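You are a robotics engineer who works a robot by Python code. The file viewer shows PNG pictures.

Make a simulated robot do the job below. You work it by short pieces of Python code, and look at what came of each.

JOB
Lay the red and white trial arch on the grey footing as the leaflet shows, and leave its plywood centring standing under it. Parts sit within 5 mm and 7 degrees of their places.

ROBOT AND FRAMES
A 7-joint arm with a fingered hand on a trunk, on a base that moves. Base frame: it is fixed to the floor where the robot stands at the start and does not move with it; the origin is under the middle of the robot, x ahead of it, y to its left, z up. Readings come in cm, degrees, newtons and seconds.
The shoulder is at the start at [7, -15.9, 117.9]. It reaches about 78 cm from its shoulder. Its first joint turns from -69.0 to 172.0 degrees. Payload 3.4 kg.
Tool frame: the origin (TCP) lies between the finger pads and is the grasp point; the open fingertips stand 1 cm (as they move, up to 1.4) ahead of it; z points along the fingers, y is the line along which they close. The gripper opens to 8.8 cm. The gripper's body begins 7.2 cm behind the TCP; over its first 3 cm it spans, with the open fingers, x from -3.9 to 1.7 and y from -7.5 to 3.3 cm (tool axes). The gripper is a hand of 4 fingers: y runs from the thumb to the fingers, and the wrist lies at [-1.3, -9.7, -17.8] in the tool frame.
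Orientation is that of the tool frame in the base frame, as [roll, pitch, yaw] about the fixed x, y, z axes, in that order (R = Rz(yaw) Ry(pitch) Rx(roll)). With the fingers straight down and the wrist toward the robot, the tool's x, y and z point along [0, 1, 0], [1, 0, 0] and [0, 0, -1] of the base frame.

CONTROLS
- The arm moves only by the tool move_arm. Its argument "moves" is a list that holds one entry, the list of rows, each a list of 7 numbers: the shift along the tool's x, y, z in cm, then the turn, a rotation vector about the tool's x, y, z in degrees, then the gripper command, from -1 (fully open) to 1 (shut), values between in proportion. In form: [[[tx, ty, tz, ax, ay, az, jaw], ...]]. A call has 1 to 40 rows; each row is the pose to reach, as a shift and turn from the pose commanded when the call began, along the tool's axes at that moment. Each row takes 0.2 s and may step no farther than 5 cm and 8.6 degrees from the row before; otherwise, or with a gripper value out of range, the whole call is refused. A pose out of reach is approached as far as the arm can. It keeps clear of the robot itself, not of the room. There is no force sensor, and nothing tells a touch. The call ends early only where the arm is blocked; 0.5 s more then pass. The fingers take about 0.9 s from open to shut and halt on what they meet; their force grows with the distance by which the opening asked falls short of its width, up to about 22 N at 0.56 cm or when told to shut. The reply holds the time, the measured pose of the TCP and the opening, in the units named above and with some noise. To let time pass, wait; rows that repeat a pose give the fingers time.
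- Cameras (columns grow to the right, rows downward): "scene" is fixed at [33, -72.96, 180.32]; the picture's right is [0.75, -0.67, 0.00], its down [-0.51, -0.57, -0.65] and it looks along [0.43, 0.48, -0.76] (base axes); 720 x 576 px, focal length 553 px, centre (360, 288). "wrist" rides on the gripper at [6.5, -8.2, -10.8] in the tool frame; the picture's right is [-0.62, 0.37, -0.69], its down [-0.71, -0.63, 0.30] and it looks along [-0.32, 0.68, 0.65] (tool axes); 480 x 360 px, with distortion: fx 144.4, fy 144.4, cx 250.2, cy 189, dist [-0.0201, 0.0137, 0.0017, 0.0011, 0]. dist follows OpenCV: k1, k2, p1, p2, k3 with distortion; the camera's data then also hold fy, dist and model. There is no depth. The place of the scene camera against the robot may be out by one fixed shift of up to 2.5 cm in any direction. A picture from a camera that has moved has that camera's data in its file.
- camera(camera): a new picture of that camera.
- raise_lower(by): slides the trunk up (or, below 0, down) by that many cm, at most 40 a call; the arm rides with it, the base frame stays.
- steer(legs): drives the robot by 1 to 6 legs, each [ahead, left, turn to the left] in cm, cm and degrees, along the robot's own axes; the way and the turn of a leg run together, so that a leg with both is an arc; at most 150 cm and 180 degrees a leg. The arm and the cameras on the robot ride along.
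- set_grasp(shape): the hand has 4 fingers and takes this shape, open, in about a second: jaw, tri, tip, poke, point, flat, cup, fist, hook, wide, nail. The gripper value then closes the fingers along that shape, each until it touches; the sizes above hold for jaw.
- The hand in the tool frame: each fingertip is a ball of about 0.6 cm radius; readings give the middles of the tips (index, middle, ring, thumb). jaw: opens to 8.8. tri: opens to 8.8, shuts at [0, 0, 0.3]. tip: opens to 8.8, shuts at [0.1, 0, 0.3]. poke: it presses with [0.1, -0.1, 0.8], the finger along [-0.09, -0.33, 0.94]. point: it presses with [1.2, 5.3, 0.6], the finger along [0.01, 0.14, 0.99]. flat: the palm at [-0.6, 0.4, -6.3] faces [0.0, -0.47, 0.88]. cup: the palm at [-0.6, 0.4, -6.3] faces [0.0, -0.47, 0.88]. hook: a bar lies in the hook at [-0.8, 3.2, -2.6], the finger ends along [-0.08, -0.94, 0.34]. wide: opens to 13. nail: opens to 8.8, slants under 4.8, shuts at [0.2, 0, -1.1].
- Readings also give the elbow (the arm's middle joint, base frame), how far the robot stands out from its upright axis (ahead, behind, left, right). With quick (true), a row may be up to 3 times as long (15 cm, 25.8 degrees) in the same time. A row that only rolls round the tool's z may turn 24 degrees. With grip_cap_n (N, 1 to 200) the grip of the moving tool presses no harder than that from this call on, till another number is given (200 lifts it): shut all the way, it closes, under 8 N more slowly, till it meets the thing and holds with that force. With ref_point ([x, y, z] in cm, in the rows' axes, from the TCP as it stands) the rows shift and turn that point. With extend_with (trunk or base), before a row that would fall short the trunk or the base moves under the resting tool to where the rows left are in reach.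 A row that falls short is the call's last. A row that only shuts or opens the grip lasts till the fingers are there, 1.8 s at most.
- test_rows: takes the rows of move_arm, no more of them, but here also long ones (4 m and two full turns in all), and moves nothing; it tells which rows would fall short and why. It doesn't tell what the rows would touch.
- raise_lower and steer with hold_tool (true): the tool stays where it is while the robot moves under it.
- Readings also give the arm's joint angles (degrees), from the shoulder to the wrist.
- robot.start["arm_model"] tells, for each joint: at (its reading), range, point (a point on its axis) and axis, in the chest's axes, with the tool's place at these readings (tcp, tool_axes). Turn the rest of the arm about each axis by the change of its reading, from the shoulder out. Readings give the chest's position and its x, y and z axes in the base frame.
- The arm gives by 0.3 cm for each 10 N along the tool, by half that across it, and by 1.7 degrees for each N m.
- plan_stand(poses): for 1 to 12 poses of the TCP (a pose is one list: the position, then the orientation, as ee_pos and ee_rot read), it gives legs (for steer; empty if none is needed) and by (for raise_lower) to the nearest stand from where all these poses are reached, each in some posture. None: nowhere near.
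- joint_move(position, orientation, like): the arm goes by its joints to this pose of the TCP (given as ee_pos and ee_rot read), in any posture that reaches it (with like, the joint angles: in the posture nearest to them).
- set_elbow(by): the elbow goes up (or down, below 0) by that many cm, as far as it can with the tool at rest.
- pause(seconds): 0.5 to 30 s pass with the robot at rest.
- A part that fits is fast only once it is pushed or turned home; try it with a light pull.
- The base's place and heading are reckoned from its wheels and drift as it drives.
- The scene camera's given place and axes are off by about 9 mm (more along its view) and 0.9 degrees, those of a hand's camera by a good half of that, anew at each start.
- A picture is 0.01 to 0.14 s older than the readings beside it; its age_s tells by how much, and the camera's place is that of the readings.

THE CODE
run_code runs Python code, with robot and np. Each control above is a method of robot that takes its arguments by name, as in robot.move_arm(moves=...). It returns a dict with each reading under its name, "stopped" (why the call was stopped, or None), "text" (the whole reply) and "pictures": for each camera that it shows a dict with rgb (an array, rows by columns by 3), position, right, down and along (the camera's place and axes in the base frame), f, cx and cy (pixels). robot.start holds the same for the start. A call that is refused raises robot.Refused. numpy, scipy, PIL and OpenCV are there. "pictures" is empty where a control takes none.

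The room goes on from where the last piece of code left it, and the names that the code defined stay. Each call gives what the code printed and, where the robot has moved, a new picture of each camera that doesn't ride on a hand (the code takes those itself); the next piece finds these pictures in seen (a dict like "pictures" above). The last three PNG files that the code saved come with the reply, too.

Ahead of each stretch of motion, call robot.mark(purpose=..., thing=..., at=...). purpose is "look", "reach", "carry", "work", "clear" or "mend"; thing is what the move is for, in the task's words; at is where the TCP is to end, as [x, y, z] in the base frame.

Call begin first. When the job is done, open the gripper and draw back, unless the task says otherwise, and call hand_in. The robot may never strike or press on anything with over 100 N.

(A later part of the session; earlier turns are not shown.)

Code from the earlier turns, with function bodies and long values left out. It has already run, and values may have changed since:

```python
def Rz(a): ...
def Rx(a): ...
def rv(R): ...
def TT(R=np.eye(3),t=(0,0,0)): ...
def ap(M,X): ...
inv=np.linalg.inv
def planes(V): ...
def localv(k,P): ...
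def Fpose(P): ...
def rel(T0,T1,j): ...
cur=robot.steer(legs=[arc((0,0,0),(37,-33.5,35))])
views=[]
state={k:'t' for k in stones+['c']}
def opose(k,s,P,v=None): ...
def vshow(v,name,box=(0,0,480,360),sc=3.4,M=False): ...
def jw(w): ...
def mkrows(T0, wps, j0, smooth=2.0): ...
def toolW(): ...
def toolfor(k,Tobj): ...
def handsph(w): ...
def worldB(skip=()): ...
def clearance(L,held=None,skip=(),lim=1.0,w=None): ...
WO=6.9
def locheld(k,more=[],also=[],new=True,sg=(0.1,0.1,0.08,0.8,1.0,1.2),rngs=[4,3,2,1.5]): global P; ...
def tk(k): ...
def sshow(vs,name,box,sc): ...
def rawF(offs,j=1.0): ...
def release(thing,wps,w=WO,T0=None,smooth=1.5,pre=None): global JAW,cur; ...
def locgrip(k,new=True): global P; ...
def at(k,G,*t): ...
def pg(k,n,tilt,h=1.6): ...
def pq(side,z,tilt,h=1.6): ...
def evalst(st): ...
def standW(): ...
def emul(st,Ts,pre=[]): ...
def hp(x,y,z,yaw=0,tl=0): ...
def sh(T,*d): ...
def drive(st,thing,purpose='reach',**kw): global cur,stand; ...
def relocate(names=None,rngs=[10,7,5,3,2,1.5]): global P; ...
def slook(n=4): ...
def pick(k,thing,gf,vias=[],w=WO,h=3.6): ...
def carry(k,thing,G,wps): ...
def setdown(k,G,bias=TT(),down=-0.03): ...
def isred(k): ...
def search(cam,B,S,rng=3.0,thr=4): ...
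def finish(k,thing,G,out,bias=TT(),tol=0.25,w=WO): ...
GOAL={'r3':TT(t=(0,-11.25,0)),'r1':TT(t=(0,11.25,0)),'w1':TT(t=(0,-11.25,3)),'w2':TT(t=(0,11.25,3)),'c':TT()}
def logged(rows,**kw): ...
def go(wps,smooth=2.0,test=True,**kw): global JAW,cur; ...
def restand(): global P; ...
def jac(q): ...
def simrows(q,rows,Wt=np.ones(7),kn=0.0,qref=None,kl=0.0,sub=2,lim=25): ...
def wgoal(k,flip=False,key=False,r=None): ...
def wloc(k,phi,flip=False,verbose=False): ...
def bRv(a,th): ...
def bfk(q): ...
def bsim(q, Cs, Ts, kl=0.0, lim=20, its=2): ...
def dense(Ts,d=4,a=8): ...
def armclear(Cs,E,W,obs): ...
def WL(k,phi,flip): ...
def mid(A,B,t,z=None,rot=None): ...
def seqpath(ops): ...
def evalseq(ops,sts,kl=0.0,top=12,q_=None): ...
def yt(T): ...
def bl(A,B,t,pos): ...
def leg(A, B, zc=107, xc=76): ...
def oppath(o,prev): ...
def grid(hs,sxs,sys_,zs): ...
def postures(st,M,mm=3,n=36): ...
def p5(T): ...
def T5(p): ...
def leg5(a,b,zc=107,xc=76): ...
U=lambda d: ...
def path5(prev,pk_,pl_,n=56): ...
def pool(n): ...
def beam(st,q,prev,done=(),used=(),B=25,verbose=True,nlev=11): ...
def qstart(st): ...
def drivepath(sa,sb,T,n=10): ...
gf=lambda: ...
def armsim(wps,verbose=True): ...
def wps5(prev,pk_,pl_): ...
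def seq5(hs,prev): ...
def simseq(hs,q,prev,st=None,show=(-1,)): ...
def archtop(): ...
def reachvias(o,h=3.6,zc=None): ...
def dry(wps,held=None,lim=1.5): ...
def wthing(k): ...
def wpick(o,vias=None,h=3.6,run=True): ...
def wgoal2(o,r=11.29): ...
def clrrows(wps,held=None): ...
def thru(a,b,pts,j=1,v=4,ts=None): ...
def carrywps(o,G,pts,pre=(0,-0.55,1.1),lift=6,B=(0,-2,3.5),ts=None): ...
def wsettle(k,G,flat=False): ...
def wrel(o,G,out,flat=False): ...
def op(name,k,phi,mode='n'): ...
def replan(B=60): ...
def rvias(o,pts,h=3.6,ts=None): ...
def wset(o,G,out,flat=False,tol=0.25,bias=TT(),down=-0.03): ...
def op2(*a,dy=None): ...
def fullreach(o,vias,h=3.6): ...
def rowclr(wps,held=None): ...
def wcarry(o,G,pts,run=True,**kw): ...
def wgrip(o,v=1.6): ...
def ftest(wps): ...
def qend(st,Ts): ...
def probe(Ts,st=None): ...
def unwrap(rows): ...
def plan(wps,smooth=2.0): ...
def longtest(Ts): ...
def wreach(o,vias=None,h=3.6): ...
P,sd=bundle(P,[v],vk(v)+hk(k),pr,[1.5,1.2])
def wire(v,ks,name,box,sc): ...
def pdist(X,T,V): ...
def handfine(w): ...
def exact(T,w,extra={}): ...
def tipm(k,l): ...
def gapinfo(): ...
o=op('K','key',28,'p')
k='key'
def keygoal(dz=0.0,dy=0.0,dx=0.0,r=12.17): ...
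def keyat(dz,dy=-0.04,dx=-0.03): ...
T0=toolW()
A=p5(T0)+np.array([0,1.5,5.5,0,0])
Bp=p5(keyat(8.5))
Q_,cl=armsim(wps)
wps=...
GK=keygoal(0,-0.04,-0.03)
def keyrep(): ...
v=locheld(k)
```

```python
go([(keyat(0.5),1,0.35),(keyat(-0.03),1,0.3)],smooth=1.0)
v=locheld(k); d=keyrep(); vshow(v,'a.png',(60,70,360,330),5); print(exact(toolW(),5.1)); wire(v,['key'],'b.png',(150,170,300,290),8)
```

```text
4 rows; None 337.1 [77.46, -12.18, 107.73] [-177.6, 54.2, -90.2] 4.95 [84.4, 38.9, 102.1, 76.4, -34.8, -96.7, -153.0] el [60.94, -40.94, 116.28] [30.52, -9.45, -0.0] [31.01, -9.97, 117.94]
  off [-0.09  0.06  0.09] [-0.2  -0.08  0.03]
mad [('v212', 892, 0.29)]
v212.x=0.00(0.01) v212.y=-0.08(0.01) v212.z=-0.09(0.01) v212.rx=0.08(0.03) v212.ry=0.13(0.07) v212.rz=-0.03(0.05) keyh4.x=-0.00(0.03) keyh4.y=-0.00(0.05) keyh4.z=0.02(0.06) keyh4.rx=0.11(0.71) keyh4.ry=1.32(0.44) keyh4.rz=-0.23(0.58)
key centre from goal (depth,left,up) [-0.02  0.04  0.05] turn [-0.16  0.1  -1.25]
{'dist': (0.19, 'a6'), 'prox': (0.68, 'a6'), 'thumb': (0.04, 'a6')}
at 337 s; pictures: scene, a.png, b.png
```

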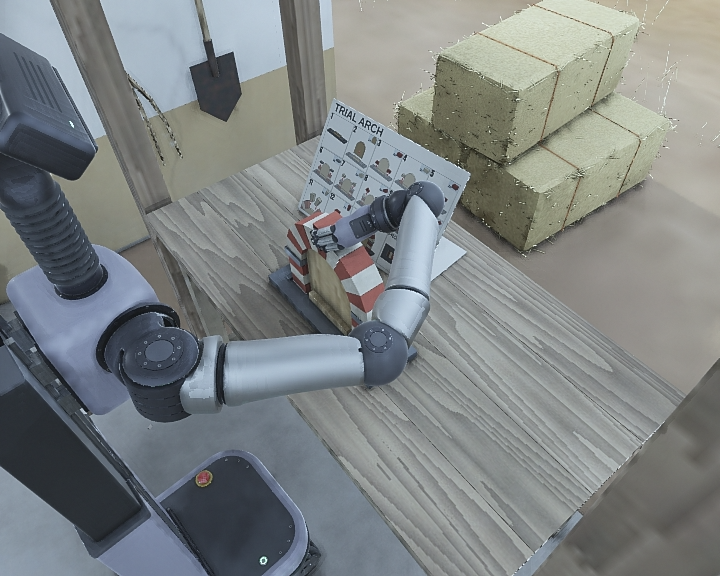

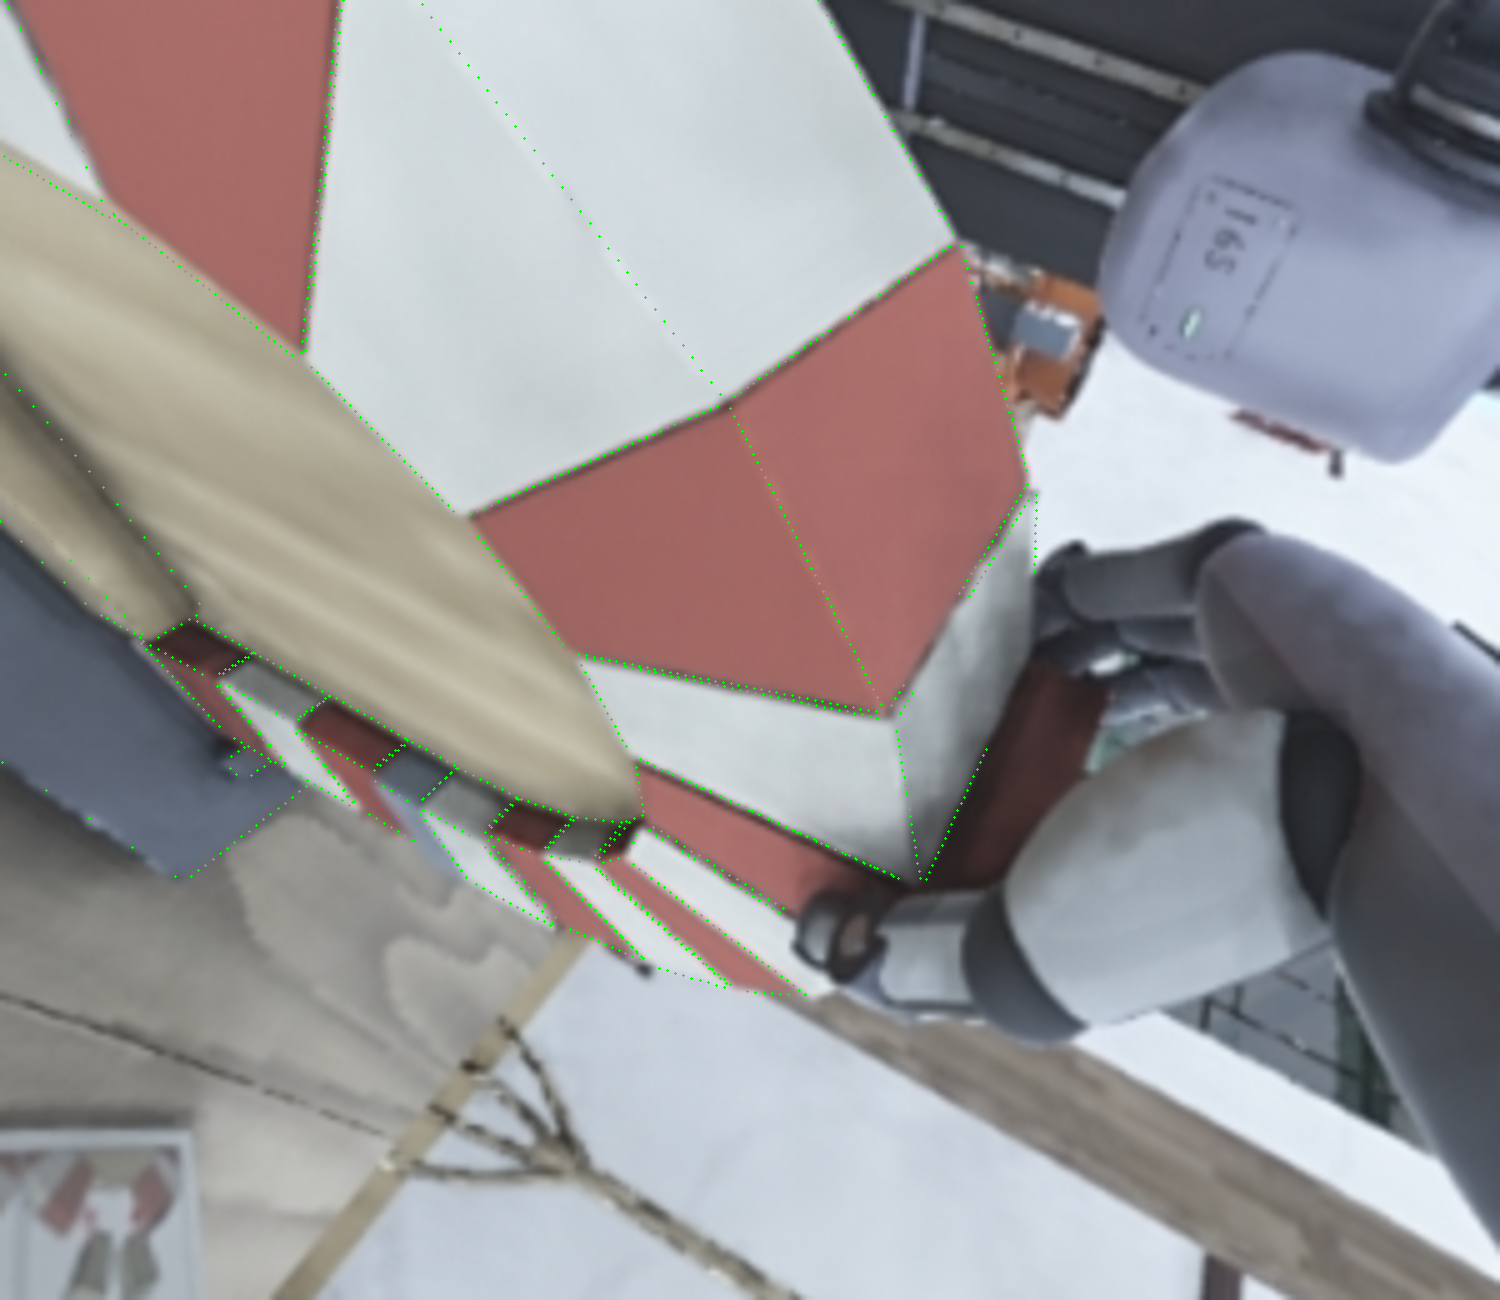

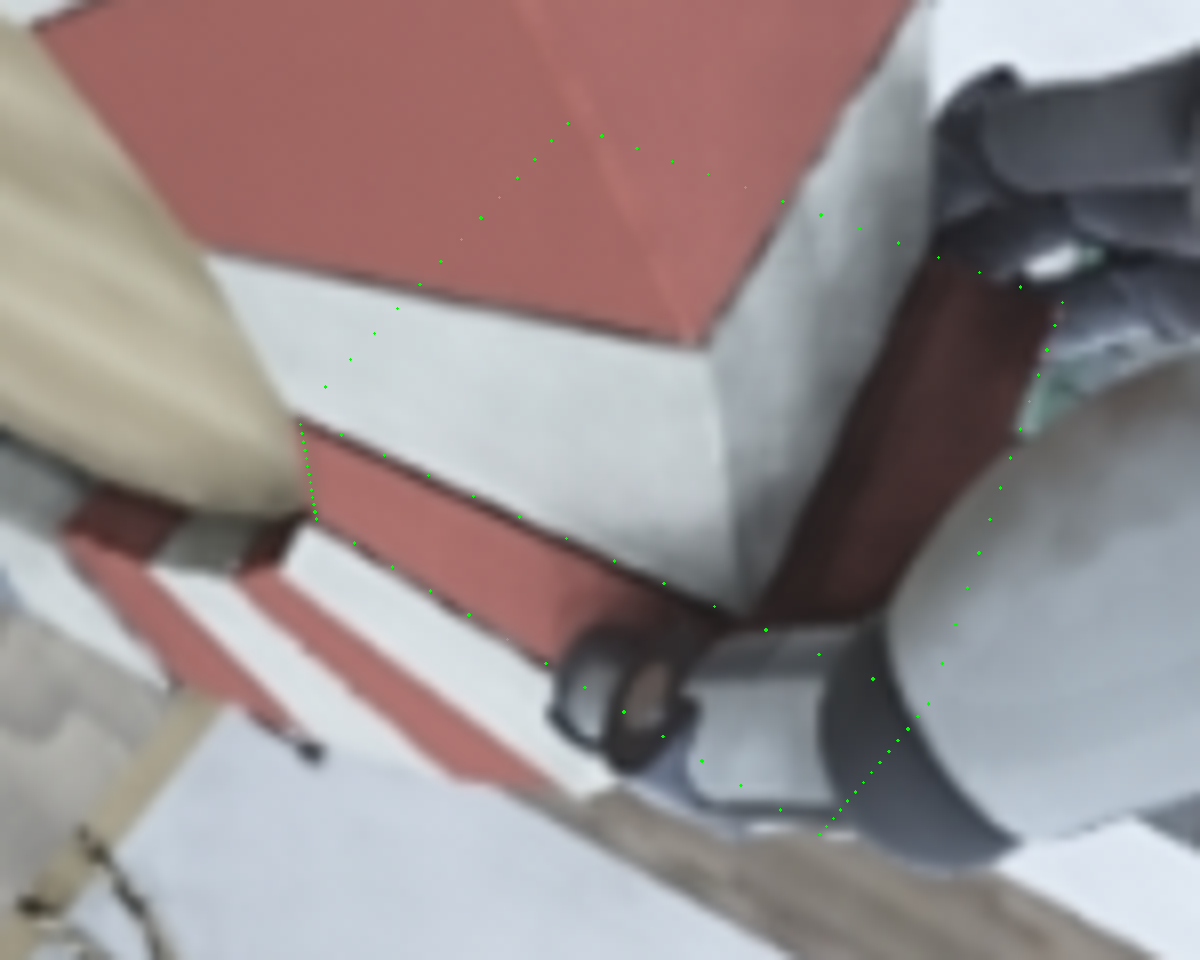

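```python
print(p5(toolW()))
keyrep()
print(o if not isinstance(o,dict) else {k:(v if np.size(v)<8 else '...') for k,v in o.items()})
```

```text
[ 78.46 -12.49 105.64 178.1  -53.99]
key centre from goal (depth,left,up) [-0.02  0.04  0.05] turn [-0.16  0.1  -1.25]
{'name': 'K', 'k': 'key', 'phi': 28, 'mode': 'p', 'G': '...', 'l': '...', 'pick': '...', 'place': '...'}
at 337 s; pictures: none, as the robot has not moved
```

```python
T0=toolW()
def mkout(out): return [(TT(Rz(d[3])@Rx(d[4])@T0[:3,:3] if len(d)>3 else T0[:3,:3],T0[:3,3]+np.array(d[:3])),jw(WO),s) for d,s in out]
for out in ([((0,0,2.4),1.6),((0,-0.5,6.5),2.5),((0,-13,13),4)],
            [((0,0,2.4),1.6),((0,-0.5,6.5),2.5),((-3,-16,12),4)],
            [((0,0,2.4),1.6),((0,-0.5,6.5),2.5),((-6,-18,12),4)]):
    wps=mkout(out); L=mkrows(T0,wps,jw(WO),1.5)
    rows=[[0,0,0,0,0,0,jw(WO)]]+[rel(T0,T,j) for T,j in L]
    print(out, len(rows)); print(robot.test_rows(moves=[rows])['text'])
    print(clearance([(T0,jw(WO))]+L,lim=0.3))
```

```text
[((0, 0, 2.4), 1.6), ((0, -0.5, 6.5), 2.5), ((0, -13, 13), 4)] 9
would fall short: row 9 (row 9: joint 6, 7 at its end (1 is at the shoulder); short by 0.7 cm and 0.0 degrees; no clear posture reaches the last pose from here; it does with the base 10.0 cm ahead and 0.0 to the left; it does with the tool turned by [0.0, -9.0, -12.0] degrees about the base axes; with extend_with the robot looks for a place from which the rows are in reach)
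fingertips at the last pose, as now bent (base frame): [[74.4, -25.1, 119.9], [74.4, -24.2, 121.0], [74.4, -23.7, 122.4], [80.6, -25.1, 120.4]]
{}
[((0, 0, 2.4), 1.6), ((0, -0.5, 6.5), 2.5), ((-3, -16, 12), 4)] 10
every row is in reach
fingertips at the last pose, as now bent (base frame): [[71.4, -28.1, 118.9], [71.4, -27.2, 120.0], [71.4, -26.7, 121.3], [77.6, -28.1, 119.4]]
{}
[((0, 0, 2.4), 1.6), ((0, -0.5, 6.5), 2.5), ((-6, -18, 12), 4)] 11
every row is in reach
fingertips at the last pose, as now bent (base frame): [[68.4, -30.1, 118.9], [68.4, -29.2, 119.9], [68.4, -28.7, 121.3], [74.6, -30.1, 119.4]]
{}
at 337 s; pictures: scene
```

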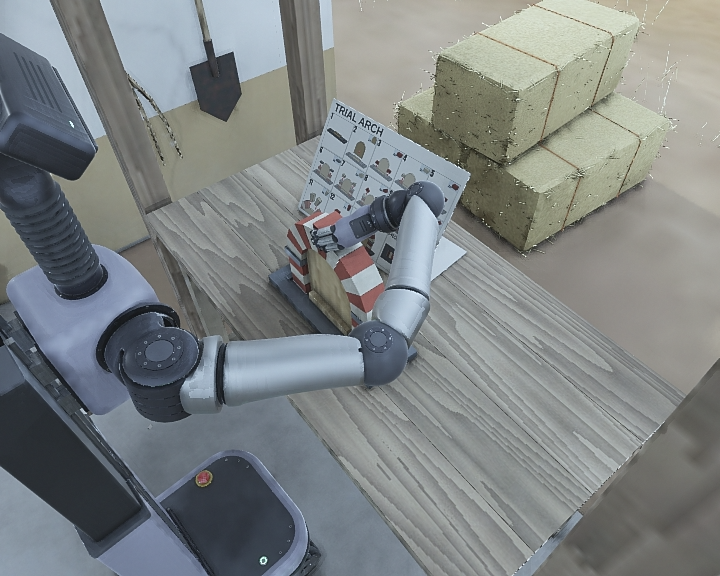

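```python
for out in ([((0,0,2.4),1.6),((0,-0.5,6.5),2.5),((-3,-16,12),4)],
            [((0,0,2.4),1.6),((0,-0.5,6.5),2.5),((0,-6,9),3.5),((0,-18,9,10,0),4)],
            [((0,0,2.4),1.6),((0,-0.5,6.5),2.5),((0,-6,9),3.5),((0,-18,9,-10,0),4)],
            [((0,0,2.4),1.6),((0,-0.5,6.5),2.5),((0,-6,9),3.5),((-1,-18,9),4)],
            [((0,0,2.4),1.6),((0,-0.5,6.5),2.5),((0,-6,9),3.5),((-1,-18,9,-10,-10),4)],
            [((0,0,2.4),1.6),((0,-0.5,6.5),2.5),((0,-6,9),3.5),((-1,-18,9,-10,10),4)]):
    wps=mkout(out); L=mkrows(T0,wps,jw(WO),1.5)
    rows=[[0,0,0,0,0,0,jw(WO)]]+[rel(T0,T,j) for T,j in L]
    print(out, len(rows)); print(robot.test_rows(moves=[rows])['text'].split('\n')[0])
    print(clearance([(T0,jw(WO))]+L,lim=0.3)); 
    try: armsim(wps)
    except Exception as e: print('sim',e)
print(cur['elbow'] if 'elbow' in cur else cur.keys())
```

```text
[((0, 0, 2.4), 1.6), ((0, -0.5, 6.5), 2.5), ((-3, -16, 12), 4)] 10
every row is in reach
{}
arm {'leaf': 22.5, 'postR': 20.6, 'postL': 70.5, 'table': 27.7, 'arch': 11.7} margin 0.0 end [  98.   53.  105.   67.  -26. -115. -149.] elbow [ 57. -46. 119.] min elbow z 114.0
[((0, 0, 2.4), 1.6), ((0, -0.5, 6.5), 2.5), ((0, -6, 9), 3.5), ((0, -18, 9, 10, 0), 4)] 11
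would fall short: row 9, 10, 11 (row 9: joint 6, 7 at its end (1 is at the shoulder); short by 1.9 cm and 2.0 degrees; no clear posture reaches the last pose from here; it does with the base 10.0 cm ahead and 0.0 to the left; it does with the tool turned by [2.0, -9.0, -12.0] degrees about the base axes; with extend_with the robot looks for a place from which the rows are in reach)
{}
arm {'leaf': 22.5, 'postR': 24.4, 'postL': 70.5, 'table': 27.7, 'arch': 11.8} margin 0.0 end [ 102.   37.   93.   34.  -32. -115. -172.] elbow [ 62. -40. 121.] min elbow z 114.0
[((0, 0, 2.4), 1.6), ((0, -0.5, 6.5), 2.5), ((0, -6, 9), 3.5), ((0, -18, 9, -10, 0), 4)] 11
every row is in reach
{}
arm {'leaf': 22.5, 'postR': 20.0, 'postL': 70.5, 'table': 27.7, 'arch': 11.8} margin 0.0 end [  94.   55.  106.   64.  -30. -115. -151.] elbow [ 57. -47. 118.] min elbow z 114.0
[((0, 0, 2.4), 1.6), ((0, -0.5, 6.5), 2.5), ((0, -6, 9), 3.5), ((-1, -18, 9), 4)] 11
would fall short: row 10, 11 (row 10: joint 6, 7 at its end (1 is at the shoulder); short by 1.2 cm and 0.0 degrees; no clear posture reaches the last pose from here; it does with the base 10.0 cm ahead and 0.0 to the left; it does with the tool turned by [0.0, -9.0, -12.0] degrees about the base axes; with extend_with the robot looks for a place from which the rows are in reach)
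{}
arm {'leaf': 22.5, 'postR': 21.5, 'postL': 70.5, 'table': 27.7, 'arch': 11.8} margin 0.0 end [  97.   51.  102.   58.  -29. -115. -158.] elbow [ 58. -45. 119.] min elbow z 114.0
[((0, 0, 2.4), 1.6), ((0, -0.5, 6.5), 2.5), ((0, -6, 9), 3.5), ((-1, -18, 9, -10, -10), 4)] 11
every row is in reach
{}
arm {'leaf': 22.5, 'postR': 20.1, 'postL': 70.5, 'table': 27.7, 'arch': 11.8} margin 0.0 end [  98.   55.  103.   67.  -34. -115. -145.] elbow [ 57. -47. 119.] min elbow z 114.0
[((0, 0, 2.4), 1.6), ((0, -0.5, 6.5), 2.5), ((0, -6, 9), 3.5), ((-1, -18, 9, -10, 10), 4)] 11
every row is in reach
{}
arm {'leaf': 22.5, 'postR': 18.6, 'postL': 70.5, 'table': 27.7, 'arch': 11.8} margin 1.0 end [  88.   59.  109.   68.  -24. -114. -156.] elbow [ 55. -48. 116.] min elbow z 114.0
[60.94, -40.94, 116.28]
at 337 s; pictures: scene
```

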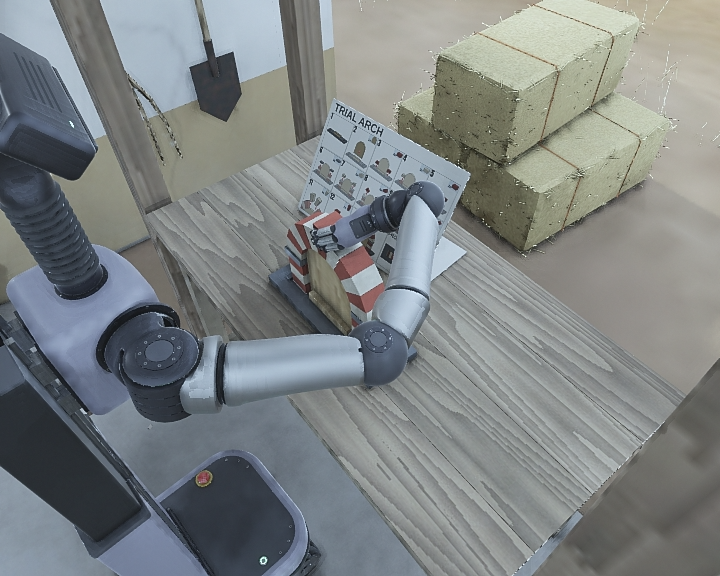

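```python
v=wrel(o,GK,[((0,0,2.4),1.6),((0,-0.3,6.5),2.5),((0,-6,9),3.5),((-1,-18,9,-13,10),4)])
print(p5(toolW())); keyrep(); print(cur['text'][:600])
```

```text
clear {}
None 340.7 [76.49, -30.18, 116.57] [-177.7, 64.4, -102.9] 6.99 [86.4, 62.0, 111.0, 72.5, -24.3, -109.9, -154.4] el [52.92, -49.14, 117.86] [30.52, -9.45, -0.0] [30.93, -9.92, 117.95]
mad [('v213', 576, 0.3)]
v213.x=0.01(0.03) v213.y=-0.04(0.05) v213.z=-0.09(0.05) v213.rx=-0.14(0.09) v213.ry=0.13(0.09) v213.rz=0.02(0.09) keyp.x=0.02(0.10) keyp.y=-0.05(0.06) keyp.z=0.00(0.08) keyp.rx=-0.07(0.60) keyp.ry=0.04(0.69) keyp.rz=-0.11(1.14)
key from goal [ 0.02 -0.05  0.  ] [-0.07  0.04 -0.11]
[ 77.51 -30.49 114.45 165.27 -64.23]
key centre from goal (depth,left,up) [-0.02  0.    0.05] turn [ 0.07  0.1  -0.05]
clock: 340.7
ee_pos: [76.49, -30.18, 116.57]
ee_rot: [-177.7, 64.4, -102.9]
gripper_width: 6.99
shape: jaw
fingertips: [[0.46, 4.0, 0.3], [-0.89, 4.04, 0.37], [-2.3, 4.09, 0.01], [0.05, -4.1, 0.27]]
joint angles: [86.4, 62.0, 111.0, 72.5, -24.3, -109.9, -154.4]
elbow: [52.92, -49.14, 117.86]
joints allow a turn about the tool's z of: [180.0, -20.0]
trunk travel left (down, up): [-80.1, 3.9]
robot x, y, heading: [30.52, -9.45, -0.0]
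stands out: [56.6, 25.5, 25.6, 46.3]
chest position: [30.93, -9.92, 117.95]
chest axes: [[1.0, -0.0006, -0.0028], [0.0006, 1.0, 0.0031], [0.0028, -0.0031, 1.0]]
at 341 s; pictures: scene, b.png
```

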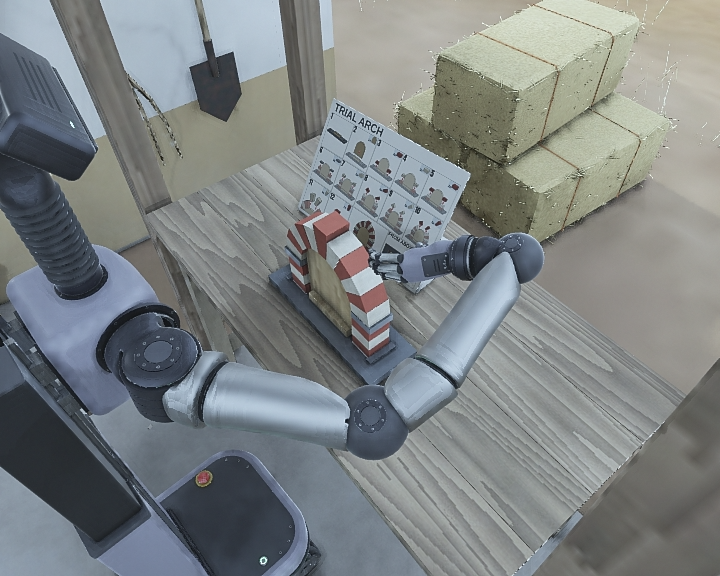

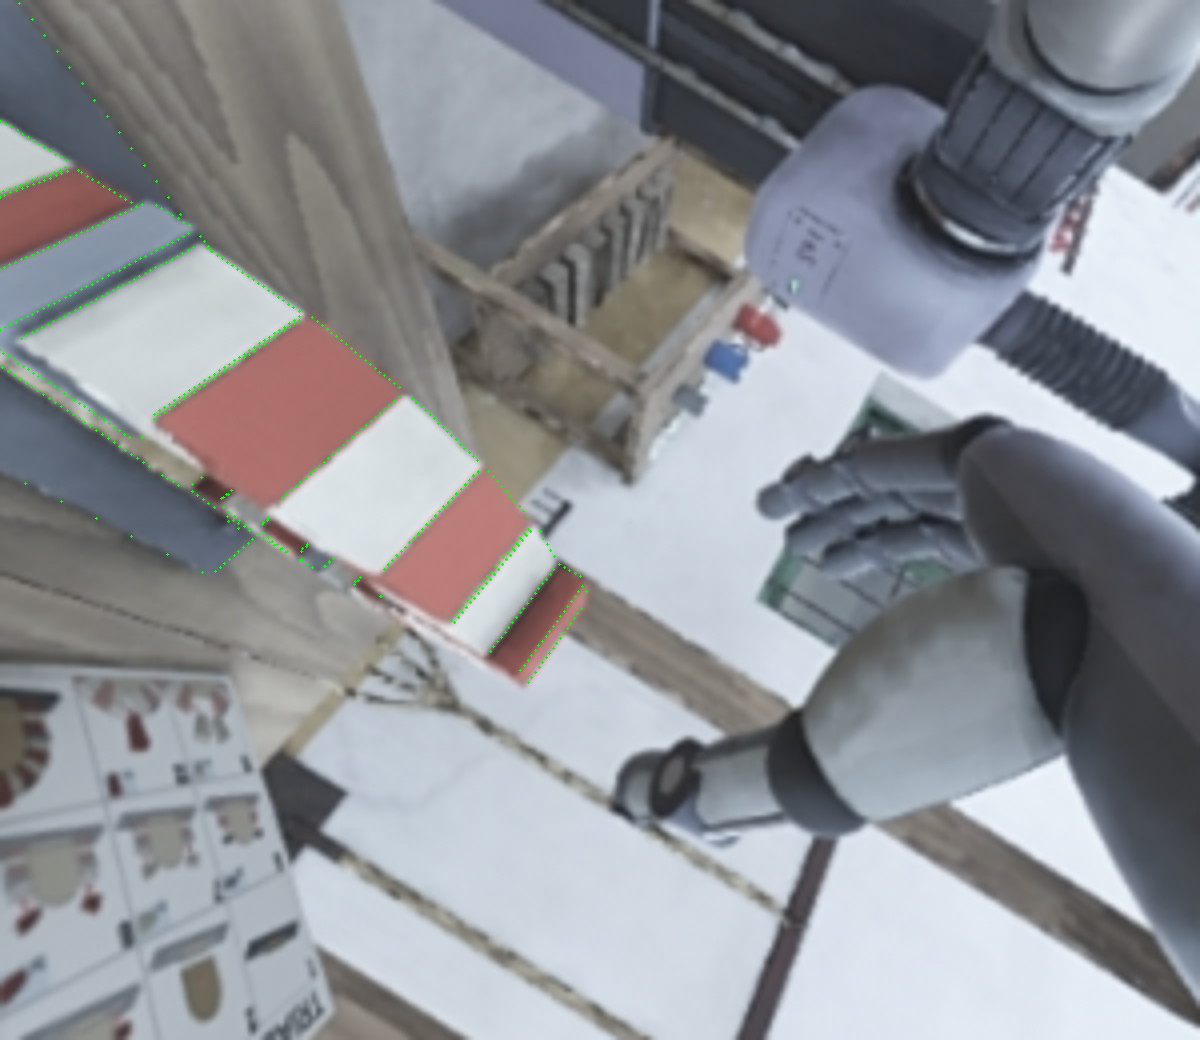

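```python
vs=slook(); sshow(vs,'a.png',(255,195,425,395),6)
from PIL import Image
ims=np.mean([robot.camera(camera='scene')['pictures']['scene']['rgb'].astype(float) for _ in range(6)],0)
Image.fromarray(ims.astype(np.uint8)).crop((255,90,480,395)).resize((225*4,305*4),Image.LANCZOS).save('c.png')
del views[-1]
Fp=Fpose(P)
for k in state:
    if state[k]=='p':
        try:
            G=Fp@GOAL[k]; O=opose(k,state[k],P,views[-1]); c=localv(k,P).mean(0)
            print(k, np.round(Fp[:3,:3].T@(ap(O,c)-ap(G,c)),2), np.round(np.linalg.norm(rv(G[:3,:3].T@O[:3,:3])),1))
        except Exception as e: print(k,e)
print(state)
S,N=handsph(6.9); X=ap(toolW(),S[:,:3]); 
print('hand-to-arch',min(float(((X@Nn.T-d).max(1)-S[:,3]).min()) for k,(Nn,d) in {k:planes(V) for k,V in worldB(()).items()}.items()))
```

```text
r1 [ 0.01 -0.07  0.  ] 0.6
r2 [ 0.1   0.08 -0.01] 0.5
r3 [0.13 0.06 0.  ] 0.0
r4 [-0.03  0.   -0.01] 0.4
w1 [ 0.03 -0.03  0.01] 1.1
w2 [-0.04  0.   -0.01] 1.1
g1 [-0.15  0.1  -0.01] 0.1
a1 [ 0.14  0.05 -0.01] 0.4
a2 [-0.01 -0.06 -0.05] 0.5
a3 [ 0.07  0.08 -0.01] 0.8
a4 [ 0.05  0.02 -0.01] 0.6
a5 [-0.02  0.05 -0.05] 0.5
a6 [-0.04 -0.11  0.05] 0.2
b1 [-0.03 -0.12 -0.06] 0.3
b2 [ 0.01  0.   -0.1 ] 0.6
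b3 [-0.02  0.01 -0.09] 0.3
b4 [-0.04  0.08  0.04] 0.4
key [-0.02  0.    0.05] 0.1
c [-0.01  0.04  0.01] 0.4
g2 [ 0.18  0.08 -0.  ] 0.9
{'r1': 'p', 'r2': 'p', 'r3': 'p', 'r4': 'p', 'w1': 'p', 'w2': 'p', 'g1': 'p', 'a1': 'p', 'a2': 'p', 'a3': 'p', 'a4': 'p', 'a5': 'p', 'a6': 'p', 'b1': 'p', 'b2': 'p', 'b3': 'p', 'b4': 'p', 'key': 'p', 'c': 'p', 'g2': 'p'}
hand-to-arch 10.30552624464263
at 341 s; pictures: a.png, c.png
```

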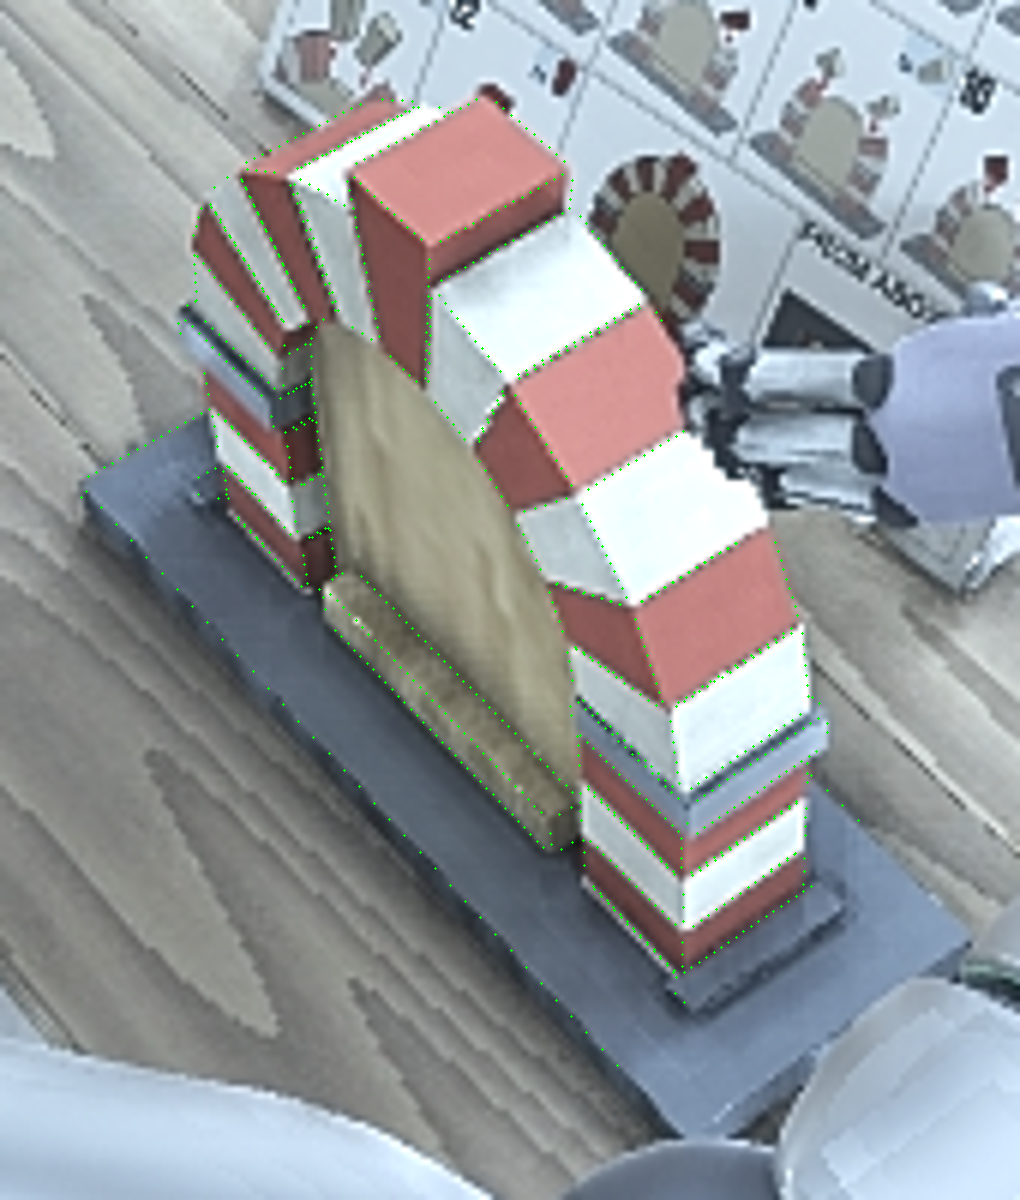

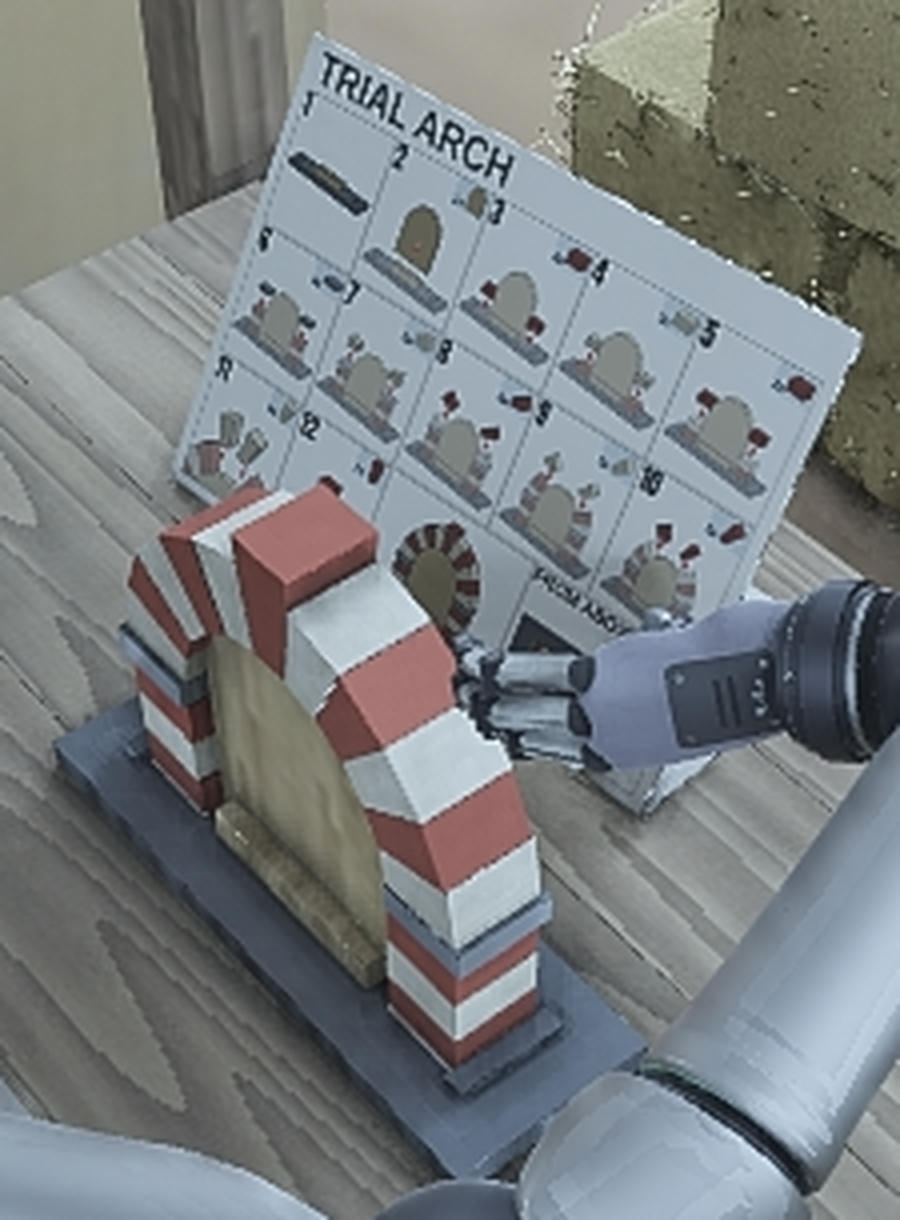

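Request:
hand_in()

```text
Handed in.
```

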